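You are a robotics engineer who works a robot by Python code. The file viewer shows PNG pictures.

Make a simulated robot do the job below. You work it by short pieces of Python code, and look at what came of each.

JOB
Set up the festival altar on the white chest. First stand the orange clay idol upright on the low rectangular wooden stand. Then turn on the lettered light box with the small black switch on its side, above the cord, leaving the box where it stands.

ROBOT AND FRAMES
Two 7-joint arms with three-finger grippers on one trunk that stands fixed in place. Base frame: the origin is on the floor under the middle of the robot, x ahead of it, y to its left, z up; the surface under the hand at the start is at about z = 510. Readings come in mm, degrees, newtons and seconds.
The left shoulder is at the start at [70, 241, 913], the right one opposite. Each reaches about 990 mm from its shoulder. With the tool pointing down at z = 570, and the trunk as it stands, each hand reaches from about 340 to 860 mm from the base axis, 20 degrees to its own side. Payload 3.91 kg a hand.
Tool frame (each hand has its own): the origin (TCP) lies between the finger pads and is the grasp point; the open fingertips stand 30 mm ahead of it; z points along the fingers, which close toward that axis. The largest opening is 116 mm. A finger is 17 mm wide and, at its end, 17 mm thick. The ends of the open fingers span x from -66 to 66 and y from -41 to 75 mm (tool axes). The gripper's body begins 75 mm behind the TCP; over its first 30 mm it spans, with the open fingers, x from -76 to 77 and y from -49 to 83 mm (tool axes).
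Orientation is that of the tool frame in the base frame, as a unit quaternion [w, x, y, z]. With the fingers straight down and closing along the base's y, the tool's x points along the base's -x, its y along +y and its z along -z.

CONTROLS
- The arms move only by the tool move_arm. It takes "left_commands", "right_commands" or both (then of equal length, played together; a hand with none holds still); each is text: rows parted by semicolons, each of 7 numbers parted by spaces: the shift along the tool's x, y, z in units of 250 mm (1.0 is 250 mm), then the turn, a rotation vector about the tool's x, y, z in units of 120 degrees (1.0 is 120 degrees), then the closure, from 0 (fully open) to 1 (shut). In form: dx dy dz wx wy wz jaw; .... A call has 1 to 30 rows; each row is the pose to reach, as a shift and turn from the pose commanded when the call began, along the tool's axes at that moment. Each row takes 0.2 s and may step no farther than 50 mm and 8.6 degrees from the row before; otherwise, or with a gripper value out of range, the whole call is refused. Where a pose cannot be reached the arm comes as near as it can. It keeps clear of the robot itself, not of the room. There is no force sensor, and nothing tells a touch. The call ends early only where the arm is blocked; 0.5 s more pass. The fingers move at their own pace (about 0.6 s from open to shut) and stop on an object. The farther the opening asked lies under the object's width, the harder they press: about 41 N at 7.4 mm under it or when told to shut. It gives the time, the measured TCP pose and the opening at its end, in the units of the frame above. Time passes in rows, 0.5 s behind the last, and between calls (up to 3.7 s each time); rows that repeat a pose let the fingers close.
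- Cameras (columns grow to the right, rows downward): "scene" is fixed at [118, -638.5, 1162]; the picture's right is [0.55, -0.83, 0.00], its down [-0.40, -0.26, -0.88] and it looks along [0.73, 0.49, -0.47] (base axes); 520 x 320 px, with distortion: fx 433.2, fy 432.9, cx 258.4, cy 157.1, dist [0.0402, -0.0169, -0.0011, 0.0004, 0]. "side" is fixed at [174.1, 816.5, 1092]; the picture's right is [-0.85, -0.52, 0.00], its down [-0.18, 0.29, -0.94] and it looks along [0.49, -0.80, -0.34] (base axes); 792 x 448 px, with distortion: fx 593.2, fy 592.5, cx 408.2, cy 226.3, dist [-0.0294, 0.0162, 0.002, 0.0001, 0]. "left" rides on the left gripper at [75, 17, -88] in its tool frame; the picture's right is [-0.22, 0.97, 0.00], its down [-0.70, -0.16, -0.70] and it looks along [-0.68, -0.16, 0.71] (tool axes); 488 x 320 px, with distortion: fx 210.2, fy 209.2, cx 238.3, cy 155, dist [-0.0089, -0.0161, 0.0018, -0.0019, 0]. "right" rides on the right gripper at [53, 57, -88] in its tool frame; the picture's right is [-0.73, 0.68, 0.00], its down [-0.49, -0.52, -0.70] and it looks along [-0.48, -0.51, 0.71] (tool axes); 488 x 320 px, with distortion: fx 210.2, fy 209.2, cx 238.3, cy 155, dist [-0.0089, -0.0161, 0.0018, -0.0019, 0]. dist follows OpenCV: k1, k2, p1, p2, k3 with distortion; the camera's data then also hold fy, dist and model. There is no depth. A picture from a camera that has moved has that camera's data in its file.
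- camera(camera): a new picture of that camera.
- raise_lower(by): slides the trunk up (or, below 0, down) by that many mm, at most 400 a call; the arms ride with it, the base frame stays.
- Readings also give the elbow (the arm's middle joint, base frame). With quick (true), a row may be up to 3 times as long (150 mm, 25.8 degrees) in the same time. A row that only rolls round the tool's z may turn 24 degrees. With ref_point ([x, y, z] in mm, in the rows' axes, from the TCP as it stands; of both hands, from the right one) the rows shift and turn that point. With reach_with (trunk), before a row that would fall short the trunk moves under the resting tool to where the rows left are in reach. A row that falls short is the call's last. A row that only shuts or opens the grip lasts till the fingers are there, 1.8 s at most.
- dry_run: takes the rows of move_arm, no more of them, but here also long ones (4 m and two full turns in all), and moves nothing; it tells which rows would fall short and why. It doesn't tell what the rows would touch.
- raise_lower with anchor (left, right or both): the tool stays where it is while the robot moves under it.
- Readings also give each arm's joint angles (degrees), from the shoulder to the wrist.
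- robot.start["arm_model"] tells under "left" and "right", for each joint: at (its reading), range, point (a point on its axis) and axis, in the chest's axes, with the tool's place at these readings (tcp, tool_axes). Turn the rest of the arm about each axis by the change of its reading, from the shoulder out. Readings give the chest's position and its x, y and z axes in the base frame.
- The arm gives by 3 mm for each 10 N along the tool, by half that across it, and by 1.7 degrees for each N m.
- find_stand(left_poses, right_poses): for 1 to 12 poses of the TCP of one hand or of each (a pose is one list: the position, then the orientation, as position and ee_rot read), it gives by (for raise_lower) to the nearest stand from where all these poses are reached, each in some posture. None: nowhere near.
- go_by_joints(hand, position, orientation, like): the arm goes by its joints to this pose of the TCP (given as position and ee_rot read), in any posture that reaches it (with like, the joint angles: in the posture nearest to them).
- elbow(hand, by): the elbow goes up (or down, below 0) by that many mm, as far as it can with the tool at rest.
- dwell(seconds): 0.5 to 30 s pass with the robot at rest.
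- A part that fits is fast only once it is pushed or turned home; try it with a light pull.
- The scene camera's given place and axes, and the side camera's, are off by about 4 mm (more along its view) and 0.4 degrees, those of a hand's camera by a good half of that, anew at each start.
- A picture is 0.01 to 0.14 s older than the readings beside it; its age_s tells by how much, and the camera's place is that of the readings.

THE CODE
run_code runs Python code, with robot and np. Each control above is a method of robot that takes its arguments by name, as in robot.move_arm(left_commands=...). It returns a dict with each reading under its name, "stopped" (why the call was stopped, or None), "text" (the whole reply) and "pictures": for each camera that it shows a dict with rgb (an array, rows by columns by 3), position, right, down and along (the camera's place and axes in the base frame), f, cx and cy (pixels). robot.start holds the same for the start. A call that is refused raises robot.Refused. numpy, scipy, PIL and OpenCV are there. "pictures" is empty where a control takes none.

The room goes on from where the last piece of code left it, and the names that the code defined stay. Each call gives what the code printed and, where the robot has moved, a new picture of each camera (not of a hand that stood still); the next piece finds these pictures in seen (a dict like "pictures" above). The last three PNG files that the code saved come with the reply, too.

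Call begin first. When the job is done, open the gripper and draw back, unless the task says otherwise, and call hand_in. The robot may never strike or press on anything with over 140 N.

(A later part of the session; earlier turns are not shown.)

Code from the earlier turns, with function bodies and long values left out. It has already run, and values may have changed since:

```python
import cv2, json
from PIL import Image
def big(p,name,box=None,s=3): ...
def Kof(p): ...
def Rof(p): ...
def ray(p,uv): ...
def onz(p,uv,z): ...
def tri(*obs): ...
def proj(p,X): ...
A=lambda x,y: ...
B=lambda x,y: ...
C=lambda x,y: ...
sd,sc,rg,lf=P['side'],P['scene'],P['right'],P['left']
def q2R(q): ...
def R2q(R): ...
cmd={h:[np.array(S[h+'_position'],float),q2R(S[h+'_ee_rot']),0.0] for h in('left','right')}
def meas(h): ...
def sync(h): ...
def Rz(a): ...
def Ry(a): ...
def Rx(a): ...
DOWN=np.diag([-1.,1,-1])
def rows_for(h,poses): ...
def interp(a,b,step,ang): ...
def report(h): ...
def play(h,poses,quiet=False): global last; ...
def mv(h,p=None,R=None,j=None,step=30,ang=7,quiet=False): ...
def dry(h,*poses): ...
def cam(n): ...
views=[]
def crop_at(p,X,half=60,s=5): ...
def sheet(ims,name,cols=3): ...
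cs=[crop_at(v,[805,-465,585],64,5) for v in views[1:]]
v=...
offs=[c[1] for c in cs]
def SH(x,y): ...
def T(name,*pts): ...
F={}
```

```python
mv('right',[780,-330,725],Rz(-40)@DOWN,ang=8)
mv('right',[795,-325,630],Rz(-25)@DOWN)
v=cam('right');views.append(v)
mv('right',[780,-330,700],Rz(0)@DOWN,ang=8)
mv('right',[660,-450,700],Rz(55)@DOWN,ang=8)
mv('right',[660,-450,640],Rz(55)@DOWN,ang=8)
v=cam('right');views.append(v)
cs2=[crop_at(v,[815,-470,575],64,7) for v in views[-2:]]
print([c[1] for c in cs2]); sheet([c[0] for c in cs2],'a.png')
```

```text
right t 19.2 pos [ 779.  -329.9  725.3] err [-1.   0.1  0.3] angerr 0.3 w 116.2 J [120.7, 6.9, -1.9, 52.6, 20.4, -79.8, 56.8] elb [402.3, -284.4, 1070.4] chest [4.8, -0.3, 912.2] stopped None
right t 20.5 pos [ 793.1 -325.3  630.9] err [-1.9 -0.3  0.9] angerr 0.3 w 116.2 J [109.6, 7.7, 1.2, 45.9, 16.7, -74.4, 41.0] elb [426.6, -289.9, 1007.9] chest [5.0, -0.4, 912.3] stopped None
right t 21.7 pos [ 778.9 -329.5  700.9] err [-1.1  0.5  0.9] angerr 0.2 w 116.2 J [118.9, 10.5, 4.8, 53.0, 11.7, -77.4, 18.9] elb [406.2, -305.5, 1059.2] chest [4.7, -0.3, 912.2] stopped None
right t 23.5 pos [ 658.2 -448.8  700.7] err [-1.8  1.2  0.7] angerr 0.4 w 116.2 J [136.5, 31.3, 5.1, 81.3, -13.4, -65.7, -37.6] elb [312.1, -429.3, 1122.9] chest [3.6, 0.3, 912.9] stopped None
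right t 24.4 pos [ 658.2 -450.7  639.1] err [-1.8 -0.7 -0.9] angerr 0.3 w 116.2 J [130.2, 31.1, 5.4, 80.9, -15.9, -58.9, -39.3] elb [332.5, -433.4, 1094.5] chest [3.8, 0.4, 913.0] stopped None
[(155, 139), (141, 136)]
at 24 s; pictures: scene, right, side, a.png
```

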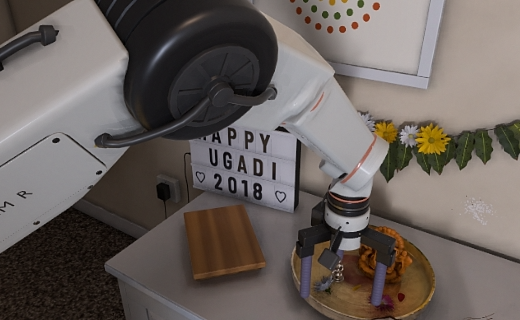

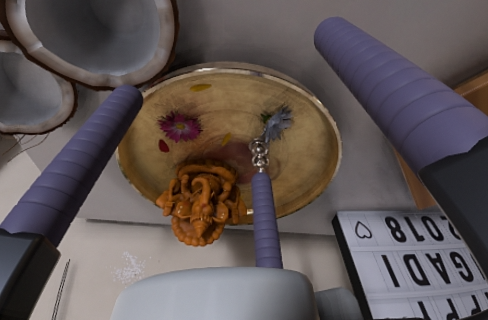

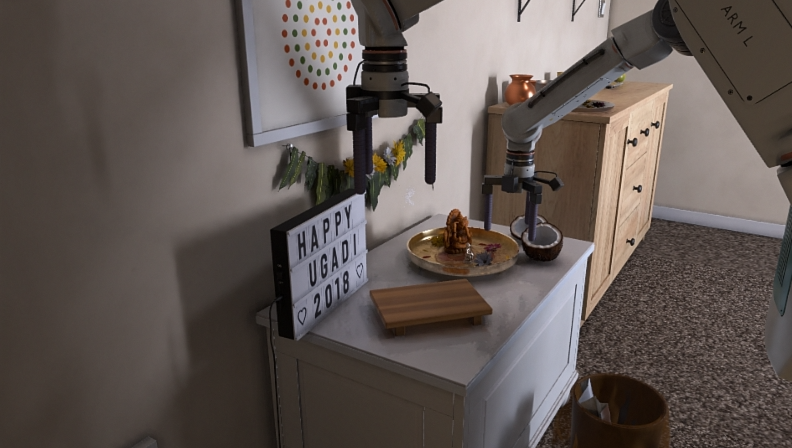

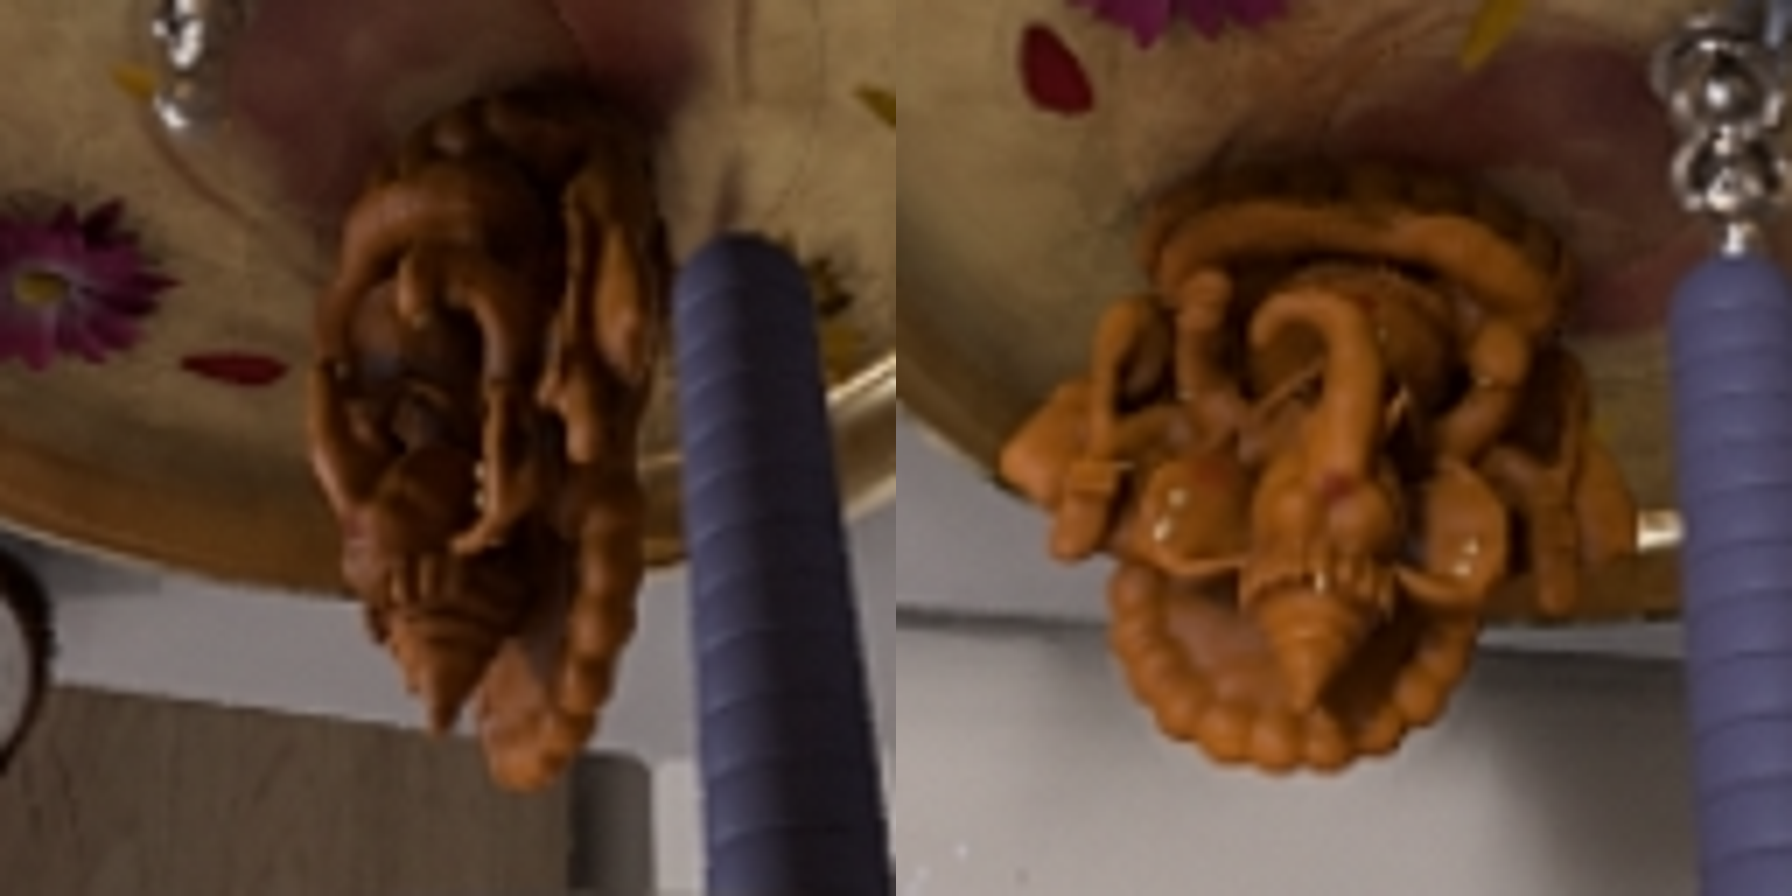

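```python
from scipy import ndimage as ndi
def mask_of(p,X=[815,-470,575]):
    im=cv2.GaussianBlur(p['rgb'].astype(np.float32),(0,0),0.6)
    R,G,Bc=im[...,0]+1,im[...,1],im[...,2]
    m=(G/R<0.61)&(Bc/R<0.33)&(G/R>0.25)
    m=ndi.binary_closing(np.pad(m,3,mode='edge'),iterations=1)[3:-3,3:-3]
    m=ndi.binary_fill_holes(np.pad(m,((1,0),(0,0)),constant_values=False))[1:]
    lab,n=ndi.label(m); u=proj(p,X)[0].round().astype(int)
    win=lab[max(0,u[1]-10):u[1]+10,u[0]-10:u[0]+10]; k=np.bincount(win[win>0]).argmax()
    return lab==k
allv=views+[sd,sc]
masks=[mask_of(v) for v in allv]
ims=[]
for v,m in zip(allv,masks):
    q=dict(v); im=v['rgb'].copy(); e=m&~ndi.binary_erosion(m); im[e]=[0,255,0]; q['rgb']=im
    ims.append(crop_at(q,[815,-470,575],64,3)[0])
sheet(ims,'a.png',4)
```

```text
at 24 s; pictures: a.png
```

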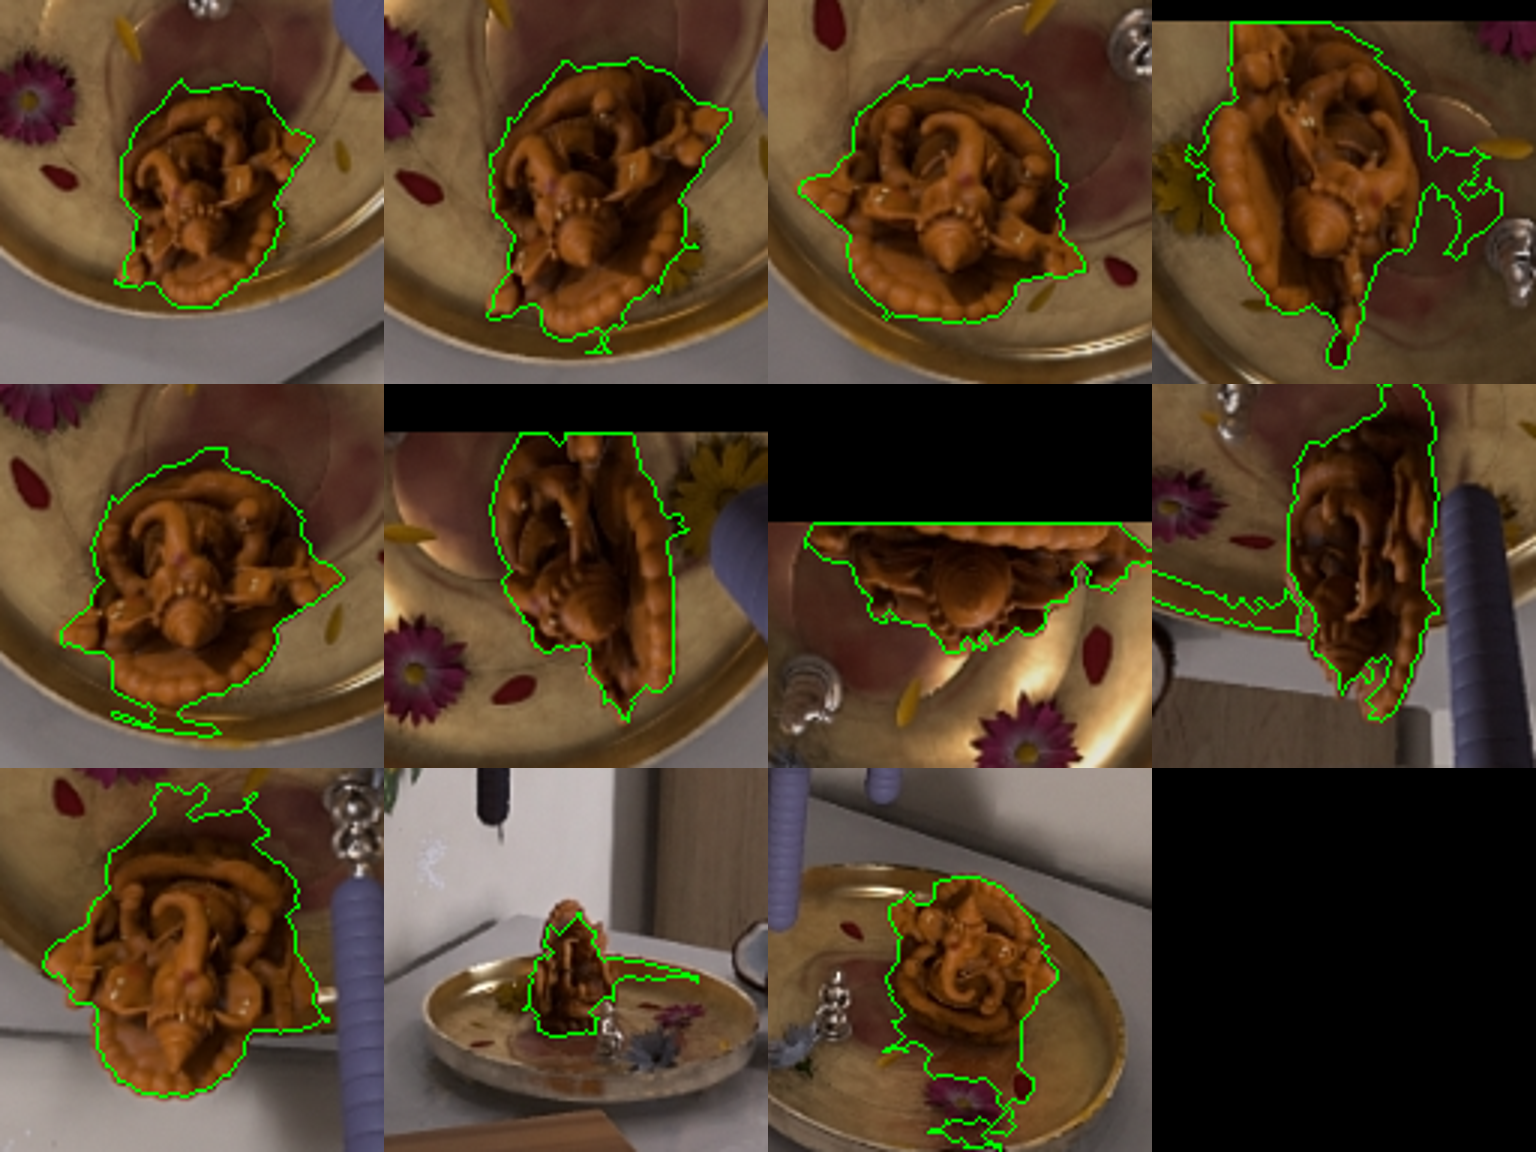

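```python
from PIL import ImageDraw
def polymask(v,pts,off,s,dx=0):
    m=np.zeros(v['rgb'].shape[:2],np.uint8)
    P_=np.array([[off[0]+(x-dx)/s-.5,off[1]+y/s-.5] for x,y in pts])
    cv2.fillPoly(m,[(P_*16).round().astype(np.int32)],1,shift=4); return m>0
masks[7]=polymask(views[7],[(400,160),(420,120),(480,90),(560,85),(620,95),(655,135),(668,250),(660,330),(640,420),(640,560),(630,640),(595,730),(555,785),(520,793),(490,770),(475,710),(460,705),(440,740),(420,700),(372,640),(345,570),(338,520),(308,440),(310,330),(335,260),(345,210),(375,180)],(155,139),7)
masks[8]=polymask(views[8],[(1140,240),(1160,200),(1220,170),(1340,155),(1450,172),(1530,205),(1570,260),(1565,345),(1590,400),(1600,440),(1635,490),(1632,545),(1580,580),(1565,610),(1535,608),(1520,570),(1480,605),(1470,660),(1440,720),(1380,755),(1320,772),(1250,768),(1180,740),(1135,690),(1110,620),(1112,555),(1055,558),(1045,505),(1000,462),(1035,405),(1085,372),(1095,315),(1145,295)],(141,136),7,896)
xs=np.arange(760,880,1.5);ys=np.arange(-545,-395,1.5);zs=np.arange(518,645,2.)
G=np.stack(np.meshgrid(xs,ys,zs,indexing='ij'),-1).reshape(-1,3)
occ=np.ones(len(G),bool)
for v,m in list(zip(allv,masks))[:9]:
    u=proj(v,G).round().astype(int); H,W=m.shape
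    ins=(u[:,0]>=0)&(u[:,0]<W)&(u[:,1]>=2)&(u[:,1]<H)
    ok=np.ones(len(G),bool); ok[ins]=m[u[ins,1],u[ins,0]]; occ&=ok
O=occ.reshape(len(xs),len(ys),len(zs))
for k in range(0,len(zs),3):
    if O[:,:,k].any():
        i,j=np.nonzero(O[:,:,k]); print(zs[k],'x',xs[i.min()],xs[i.max()],'y',ys[j.min()],ys[j.max()])
ims=[]
for k in range(2,58,5):
    im=Image.fromarray((O[::-1,::-1,k]*200).astype(np.uint8)).convert('RGB').resize((len(ys)*4,len(xs)*4),Image.NEAREST)
    d=ImageDraw.Draw(im); d.text((5,5),str(zs[k]),fill='yellow')
    for x in (780,800,820,840,860): yy=(xs[-1]-x)/1.5*4+2; d.line([(0,yy),(400,yy)],fill=(90,0,0)); d.text((370,yy),str(x),fill='red')
    for y in (-430,-450,-470,-490,-510): xx=(ys[-1]-y)/1.5*4+2; d.line([(xx,0),(xx,320)],fill=(0,90,0)); d.text((xx,305),str(y),fill='green')
    ims.append(im)
sheet(ims,'a.png',4)
```

```text
518.0 x 796.0 860.5 y -528.5 -429.5
524.0 x 790.0 860.5 y -530.0 -428.0
530.0 x 790.0 859.0 y -530.0 -428.0
536.0 x 788.5 857.5 y -528.5 -425.0
542.0 x 788.5 856.0 y -531.5 -423.5
548.0 x 788.5 854.5 y -533.0 -422.0
554.0 x 788.5 853.0 y -534.5 -420.5
560.0 x 788.5 850.0 y -530.0 -417.5
566.0 x 790.0 850.0 y -527.0 -416.0
572.0 x 791.5 848.5 y -528.5 -414.5
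578.0 x 793.0 847.0 y -527.0 -416.0
584.0 x 794.5 847.0 y -525.5 -419.0
590.0 x 796.0 845.5 y -519.5 -425.0
596.0 x 797.5 845.5 y -516.5 -428.0
602.0 x 800.5 844.0 y -507.5 -443.0
608.0 x 802.0 842.5 y -504.5 -444.5
614.0 x 805.0 841.0 y -500.0 -444.5
620.0 x 809.5 839.5 y -495.5 -447.5
626.0 x 812.5 836.5 y -483.5 -452.0
at 24 s; pictures: a.png
```

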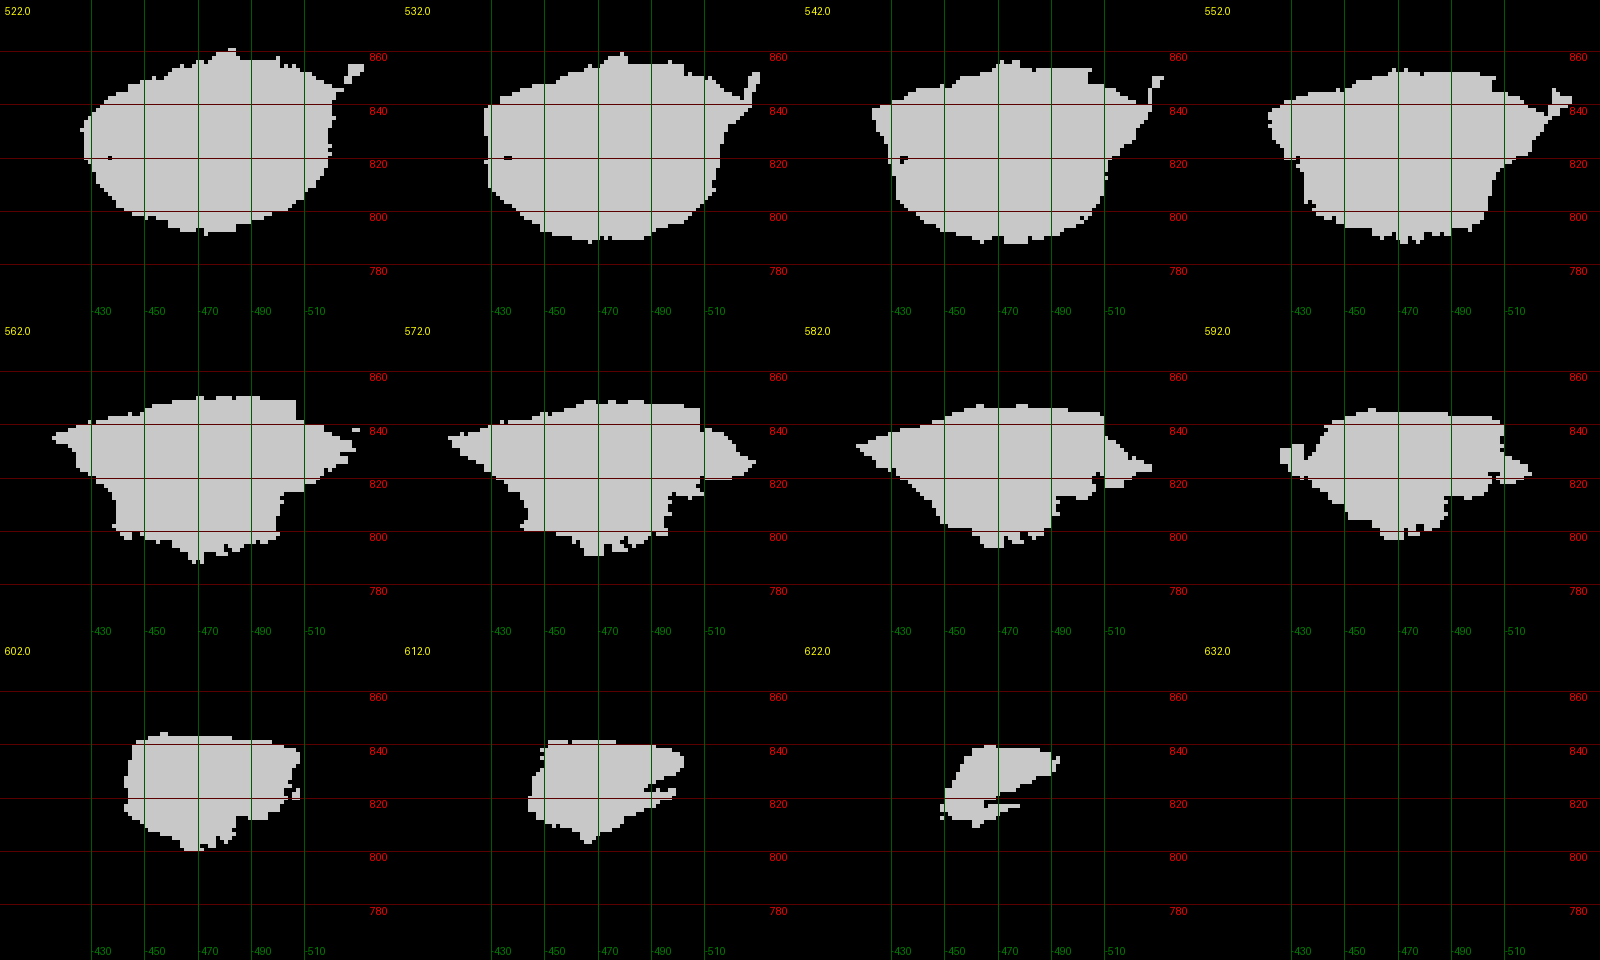

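```python
def V7(x,y): return views[7],(155+x/7-.5,139+y/7-.5)
def V8(x,y): return views[8],(141+(x-896)/7-.5,136+y/7-.5)
print('crown',tri(V7(440,738),V8(1302,712),SH(915,474),SH(347,470)))
print('halo top',tri(V7(520,765),V8(1300,745),SH(905,535),SH(400,545),SH(300,1180),SH(1145,985)))
print('silver base',tri((views[8],(141+(1720-896)/7,136+75/7)),SH(1235,90),SH(1833,385)))
print('knee+',tri(V7(470,205),V8(1535,290),SH(1055,275),SH(425,870)))
def Rg(t,yaw=-5.7): return Rz(yaw)@Ry(-t)@Rz(30)@DOWN
print(Rg(6))
for t in (0,2,3,4,5,6,8):
    print(t,robot.find_stand(right_poses=[[813,-471,565,*R2q(Rg(t))],[805,-470,680,*R2q(Rg(t))]])['text'],robot.find_stand(right_poses=[[813,-471,565,*R2q(Rg(t))]])['text'])
```

```text
crown (array([ 817.4, -471.7,  624.5]), array([1.1, 1.1, 2.8, 1. ]))
halo top (array([ 833.1, -472.7,  625. ]), array([3.8, 2.7, 2.9, 4.8, 5.7, 7.7]))
silver base (array([ 760.9, -408.3,  522.3]), array([0.6, 0.9, 0.7]))
knee+ (array([ 807.1, -439.7,  542.1]), array([2.4, 2.7, 2.3, 1.4]))
[[-0.9 -0.4  0.1]
 [-0.4  0.9 -0. ]
 [-0.1 -0.1 -1. ]]
0 by: None by: None
2 by: None by: None
3 by: None by: None
4 by: None by: None
5 by: None by: None
6 by: None by: None
8 by: None by: None
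at 24 s; pictures: scene, side
```

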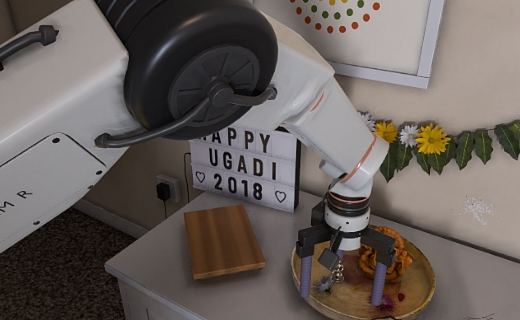

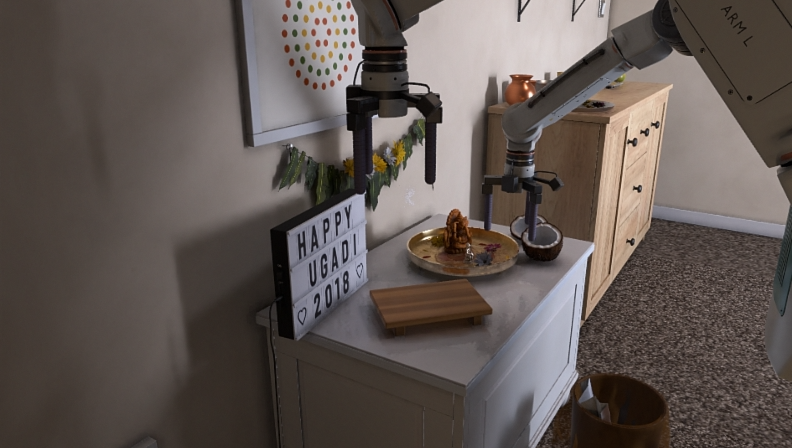

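```python
mv('right',[680,-450,720],Rz(30)@DOWN)
r=robot.raise_lower(by=-100,anchor='both'); last=r; print(r['text'])
for t in (0,3,5,6,8,10,14):
    print('tilt',t); dry('right',([790,-470,690],Rg(t)),([813,-471,690],Rg(t)),([813,-471,620],Rg(t)),([813,-471,565],Rg(t)))
```

```text
right t 25.6 pos [ 678.3 -450.2  722.3] err [-1.7 -0.2  2.3] angerr 0.2 w 116.2 J [135.3, 25.4, 0.9, 75.9, -2.9, -68.3, -17.4] elb [324.2, -398.2, 1126.9] chest [3.8, 0.5, 912.9] stopped None
t: 27.7
left_position: [662.2, 93.4, 884.2]
left_ee_rot: [0.0, 0.001, 1.0, 0.001]
left_width: 115.8
left_joint angles: [149.9, -4.5, 16.2, 65.0, 27.4, -102.1, 48.4]
left_elbow: [282.1, 202.8, 1114.3]
right_position: [679.3, -449.1, 722.7]
right_ee_rot: [0.001, -0.26, 0.966, 0.0]
right_width: 116.2
right_joint angles: [142.3, 23.9, 0.7, 71.9, 2.9, -81.6, -13.8]
right_elbow: [303.1, -388.6, 1060.4]
trunk travel left (down, up): [-350.0, 490.0]
chest position: [2.2, -2.0, 812.2]
chest axes: [[1.0, 0.0, -0.0045], [0.0, 1.0, 0.0013], [0.0045, -0.0013, 1.0]]
tilt 0
right hand would fall short: row 2, 3, 4 (row 2: the arm is stretched; short by 20.0 mm and 0.0 degrees; no clear posture reaches the last pose from here; it does with the tool turned by [-27.0, -12.0, 0.0] degrees about the base axes; with reach_with the robot looks for a place from which the rows are in reach)
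tilt 3
right hand would fall short: row 2, 3 (row 2: the arm is stretched; short by 8.0 mm and 0.0 degrees; another posture of the arm reaches the last pose; with reach_with the robot looks for a place from which the rows are in reach)
tilt 5
every row is in reach
tilt 6
every row is in reach
tilt 8
every row is in reach
tilt 10
every row is in reach
tilt 14
every row is in reach
at 28 s; pictures: scene, right, side
```

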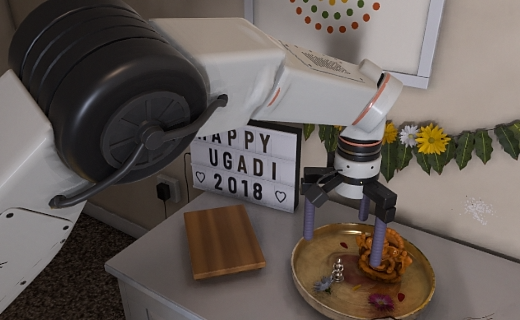

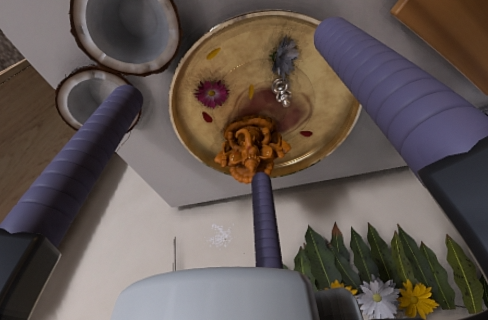

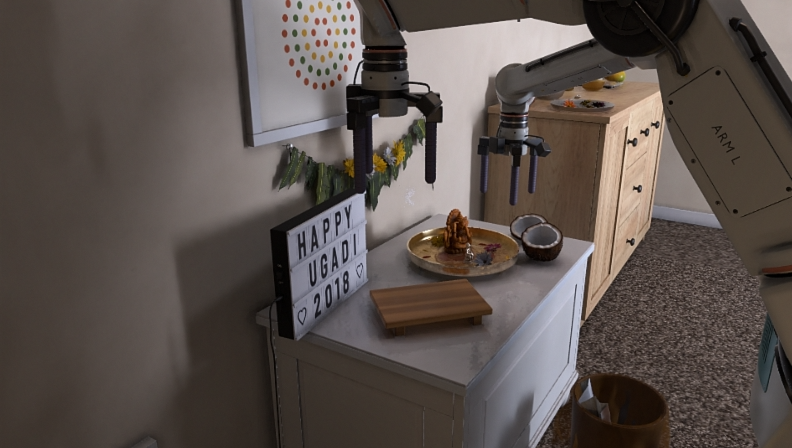

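```python
print('yellow flower',tri(SH(1262,822),SH(1305,262)))
RG=Rg(5); PG=np.array([811.,-471,565]); ax=RG[:,2]
J=lambda w: 1-w/116.
play('right',[(cmd['right'][0],cmd['right'][1],J(100))])
mv('right',PG-ax*130,RG,step=20)
mv('right',PG-ax*80,RG,step=12)
v=cam('right'); big(v,'a.png',(130,0,390,220),5)
print(proj(v,[[817.4,-471.7,624.5],[800.9,-470.5,591.5]]))
```

```text
yellow flower (array([ 885.4, -478.2,  514.9]), array([2.4, 2.4]))
right t 28.3 pos [ 678.2 -449.   722.5] err [-1.8  1.   2.5] angerr 0.2 w 99.9 J [142.2, 24.0, 0.7, 71.9, 2.9, -81.5, -13.9] elb [303.5, -391.8, 1059.6] chest [2.2, -1.9, 812.3] stopped None
right t 30.2 pos [ 798.3 -468.   696.3] err [-1.4  1.9  1.8] angerr 0.4 w 99.9 J [116.5, 20.5, 7.4, 32.5, 12.8, -93.2, -10.2] elb [393.7, -366.5, 940.2] chest [2.5, -1.9, 812.3] stopped None
right t 31.7 pos [ 803.7 -469.6  647.7] err [-0.4  0.7  3. ] angerr 0.2 w 99.9 J [112.9, 20.5, 7.0, 33.3, 11.7, -87.7, -12.1] elb [403.0, -368.8, 918.8] chest [2.5, -1.9, 812.3] stopped None
[[242.  133.3]
 [233.1  85.9]]
at 32 s; pictures: scene, right, side, a.png
```

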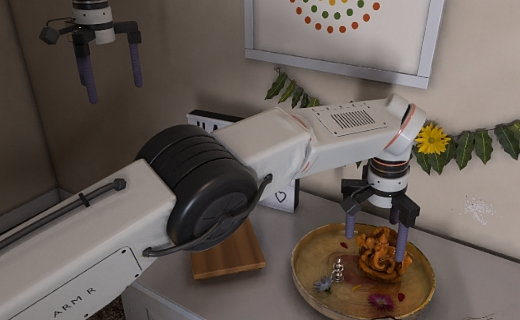

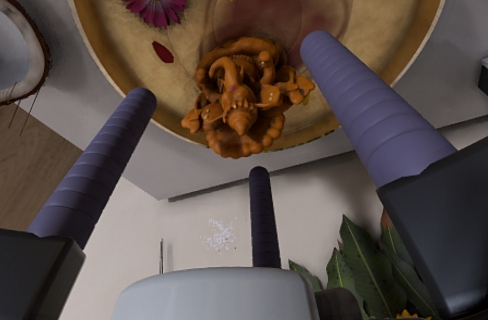

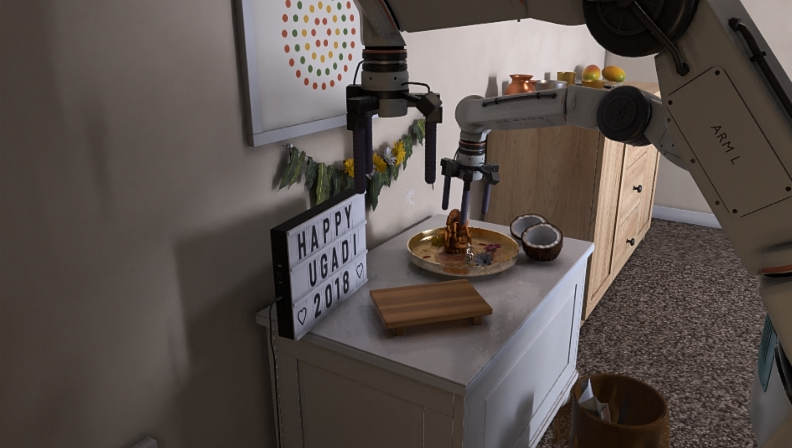

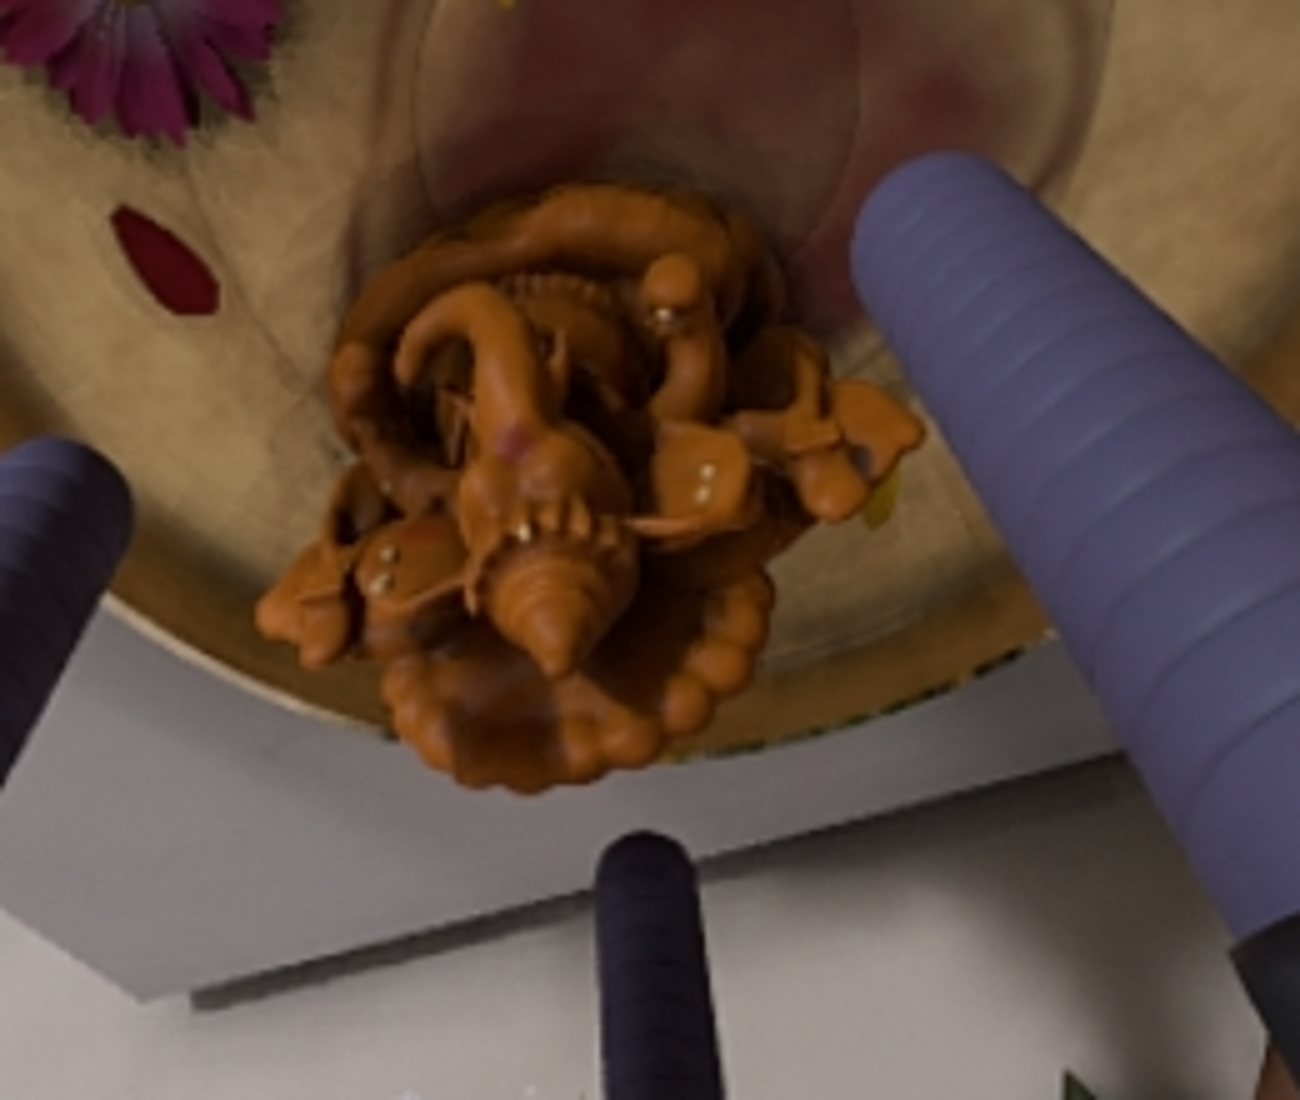

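```python
def tips(h,w=None,z=21.5):
    p,R=meas(h); r=(last[h+'_width'] if w is None else w)/2+8.5
    return np.array([p+R@np.array([r*np.cos(a),r*np.sin(a),z]) for a in np.radians([90,210,330])])
print(tips('right'),proj(v,tips('right')))
mv('right',PG-ax*45,RG,step=10)
v1=cam('right'); s1=cam('side')
print(tips('right'))
big(v1,'a.png',(110,0,390,240),4); big(s1,'b.png',(400,160,530,290),7)
```

```text
[[ 781.8 -416.5  623.7]
 [ 863.5 -475.7  631.5]
 [ 771.5 -517.2  623.7]] [[319.8  49.6]
 [259.1 178.5]
 [139.3 103.5]]
right t 33.0 pos [ 806.3 -468.8  611.7] err [-0.8  1.8  1.9] angerr 0.2 w 99.9 J [109.8, 20.5, 7.1, 32.8, 11.2, -84.6, -13.6] elb [410.8, -366.7, 896.2] chest [2.6, -1.9, 812.3] stopped None
[[ 784.4 -415.7  587.7]
 [ 866.1 -474.9  595.5]
 [ 774.1 -516.4  587.7]]
at 33 s; pictures: scene, right, side, a.png, b.png
```

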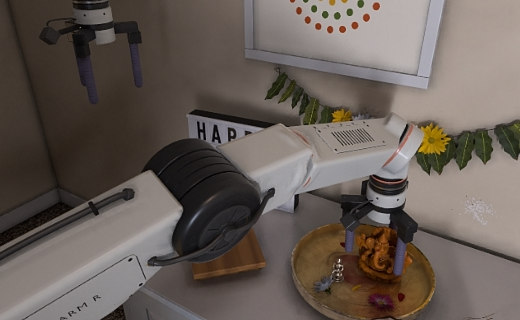

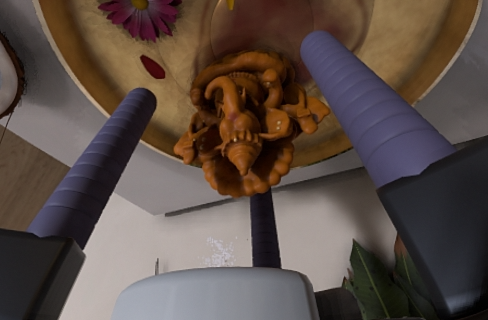

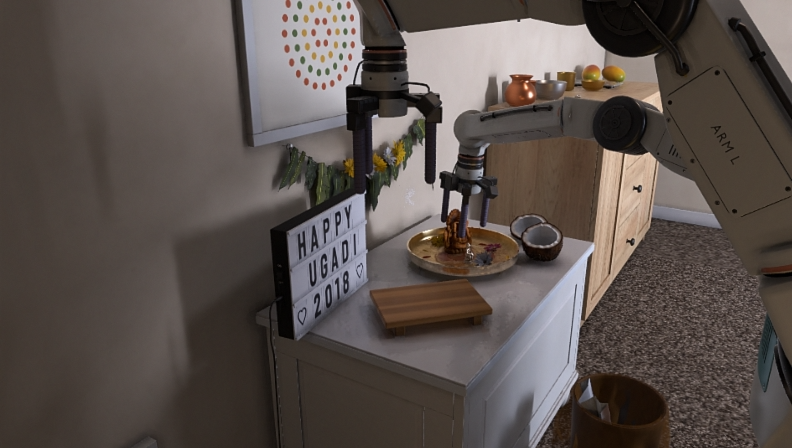

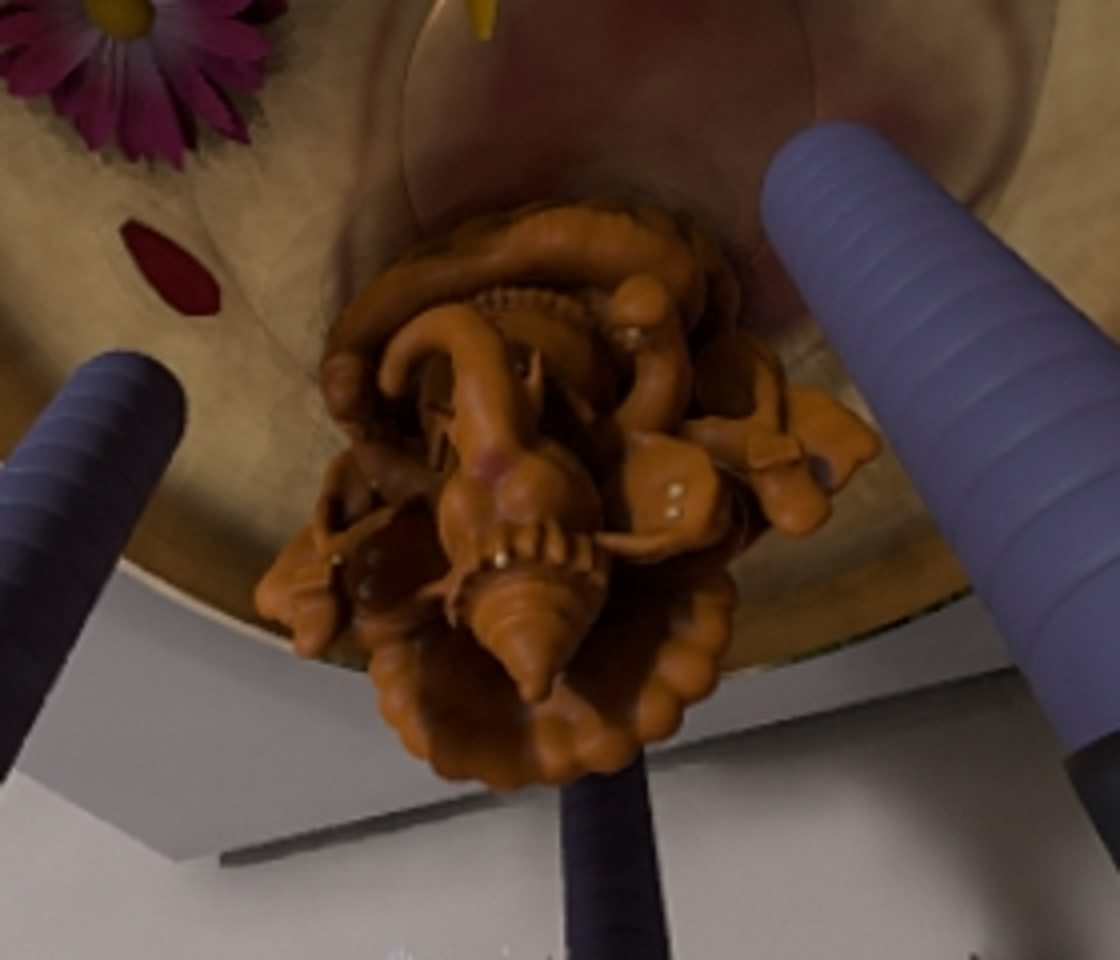

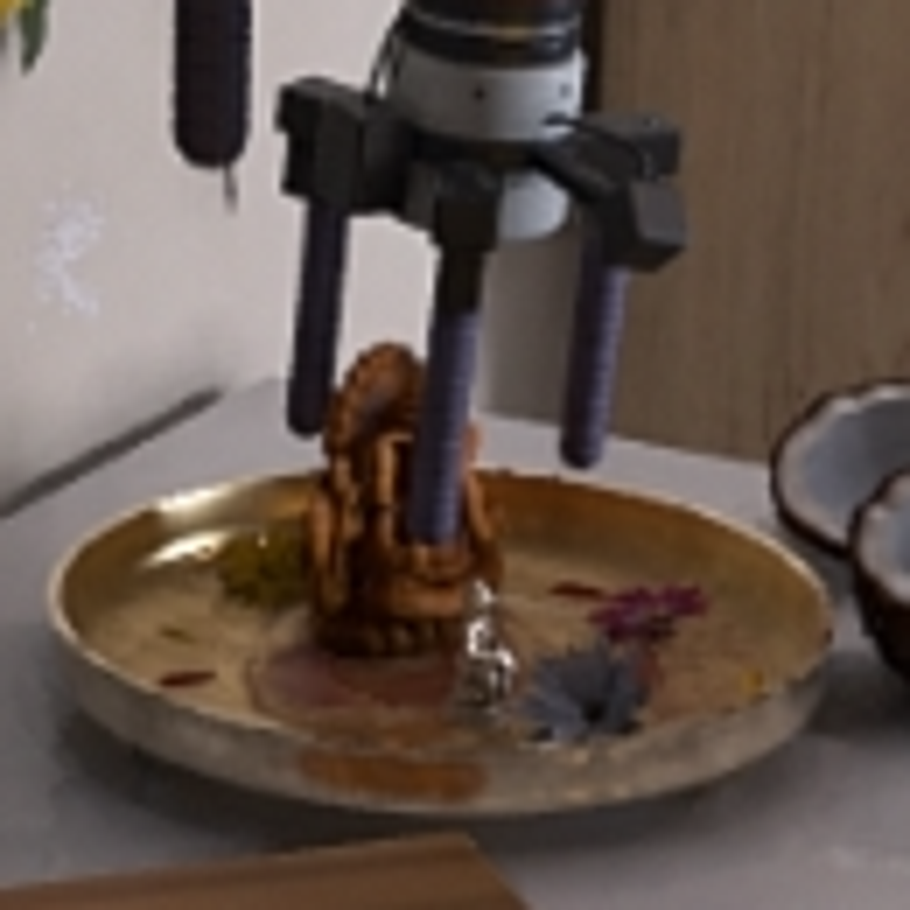

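```python
play('right',[(cmd['right'][0],cmd['right'][1],J(94))])
PG=np.array([811.5,-472.5,563])
mv('right',PG-ax*15,RG,step=8)
v2=cam('right')
mv('right',PG,RG,step=5)
v3=cam('right'); s1=cam('side'); s2=cam('scene')
print(tips('right'))
big(v3,'a.png',(110,0,390,300),3.5); big(s1,'b.png',(400,160,530,290),7); big(s2,'c.png',(310,190,440,320),7)
```

```text
right t 33.6 pos [ 806.5 -469.   611.6] err [-0.6  1.6  1.8] angerr 0.2 w 93.7 J [109.6, 20.5, 7.2, 32.5, 11.4, -84.9, -13.6] elb [408.9, -367.3, 899.2] chest [2.6, -1.9, 812.3] stopped None
right t 35.6 pos [ 810.1 -471.7  580.9] err [-0.1  0.7  3. ] angerr 0.2 w 93.7 J [105.4, 20.4, 7.7, 29.5, 11.7, -83.6, -14.7] elb [412.8, -365.3, 874.0] chest [2.6, -1.9, 812.3] stopped None
right t 36.6 pos [ 811.7 -470.8  565.3] err [0.2 1.7 2.3] angerr 0.2 w 93.7 J [103.3, 20.2, 8.1, 27.7, 12.0, -83.2, -15.0] elb [417.1, -361.7, 860.8] chest [2.6, -1.9, 812.3] stopped None
[[ 791.  -420.5  541.5]
 [ 868.4 -476.6  548.6]
 [ 781.2 -515.9  541.5]]
at 37 s; pictures: scene, right, side, a.png, b.png, c.png
```

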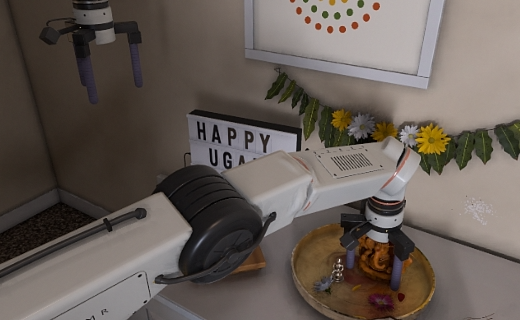

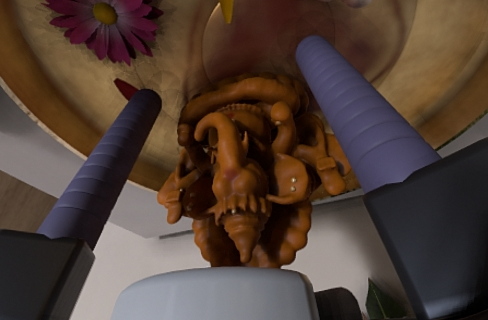

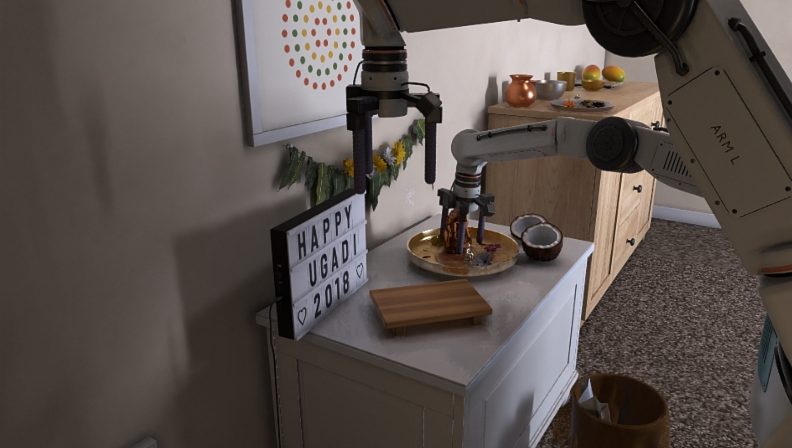

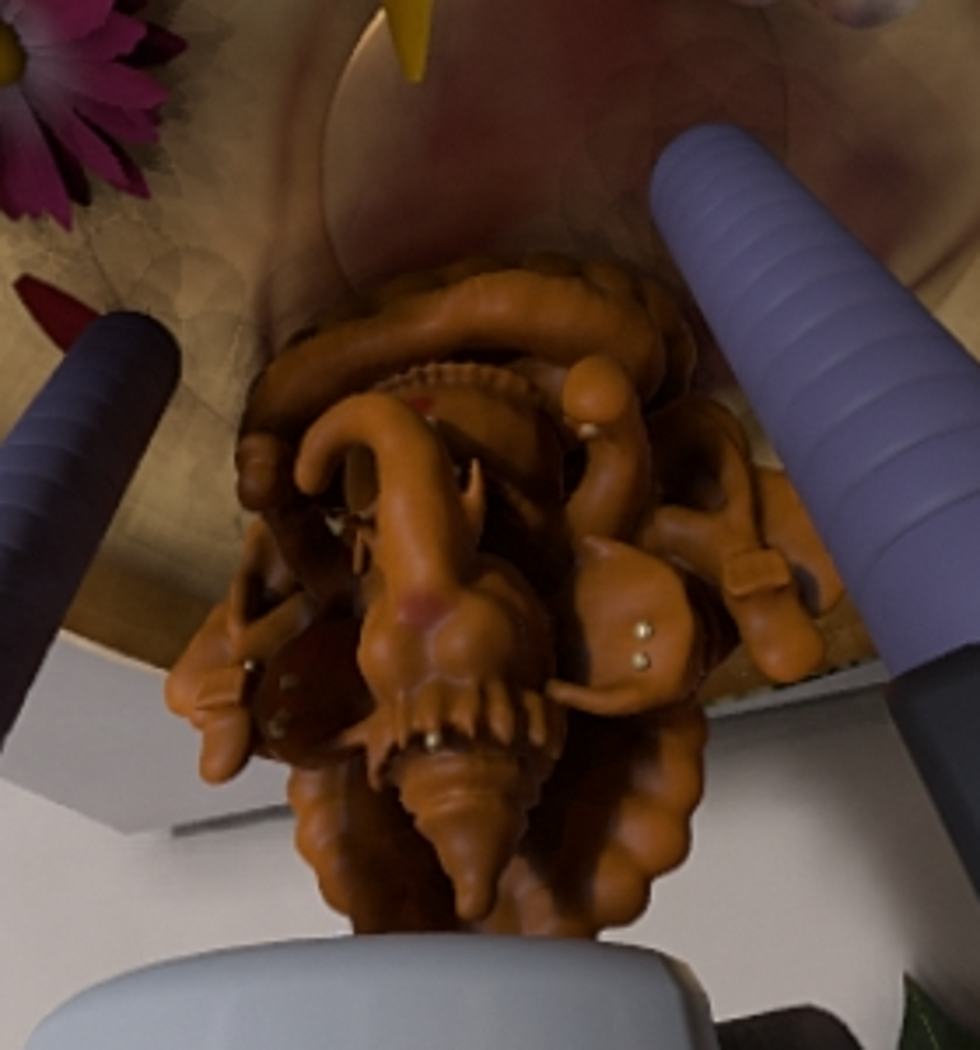

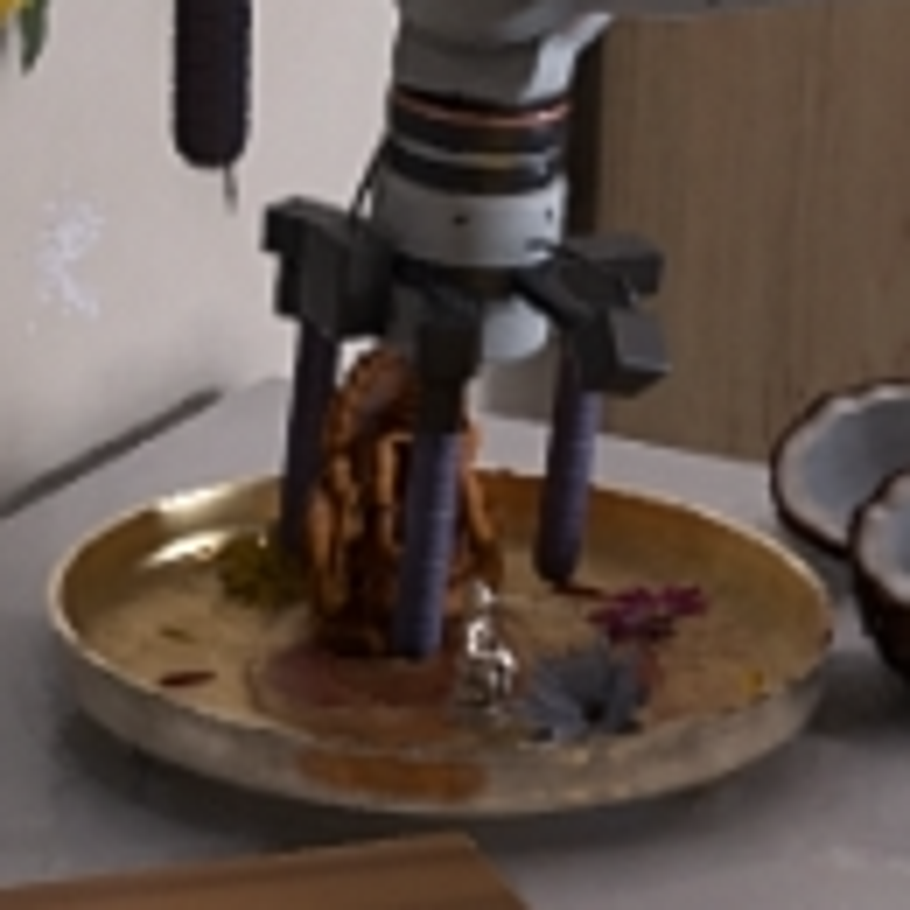

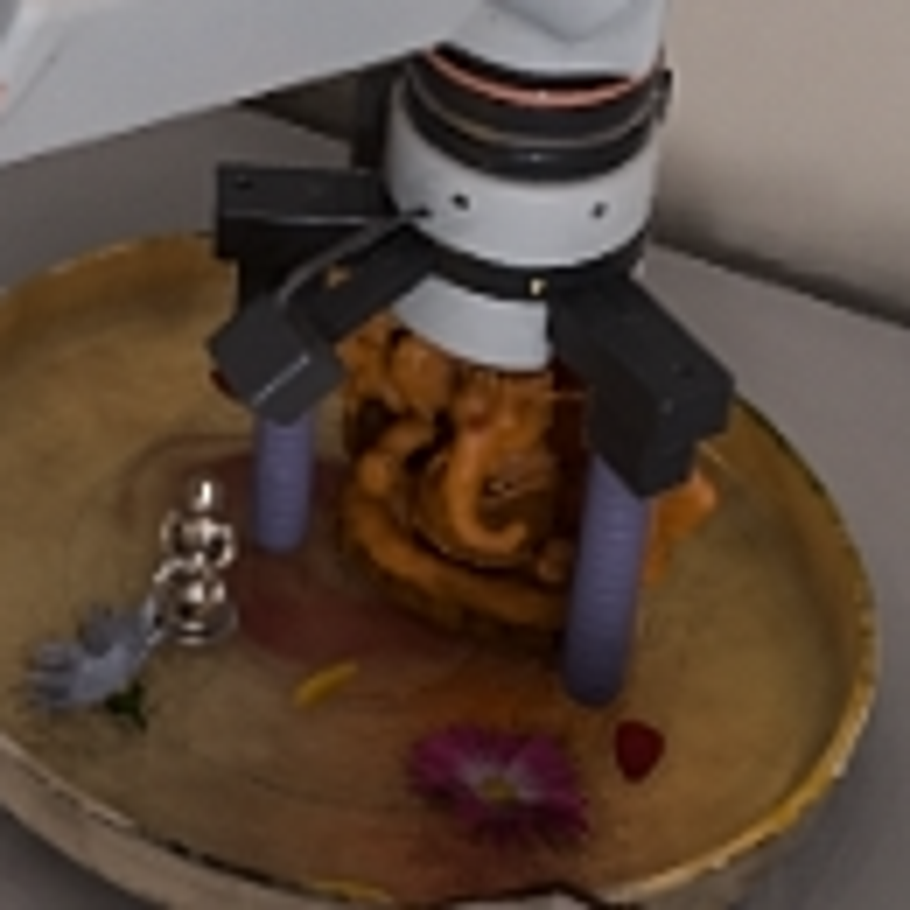

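```python
def grip(h,w,n=2):
    return play(h,[(cmd[h][0],cmd[h][1],J(w))]*n,quiet=True)
ims=[]
for w in (86,80,76,72):
    grip('right',w); v=cam('right'); print(w,last['right_width'],last['right_position'])
    ims.append(Image.fromarray(v['rgb']).crop((110,0,390,300)).resize((560,600),Image.BICUBIC))
    if last['right_width']>w+1.2: break
sheet([Image.fromarray(v3['rgb']).crop((110,0,390,300)).resize((560,600),Image.BICUBIC)]+ims,'a.png',3)
```

```text
86 86.2 [810.6, -472.3, 565.5]
80 79.8 [810.6, -471.9, 565.8]
76 75.5 [811.1, -471.9, 565.8]
72 72.0 [810.7, -471.5, 566.9]
at 40 s; pictures: scene, right, side, a.png
```

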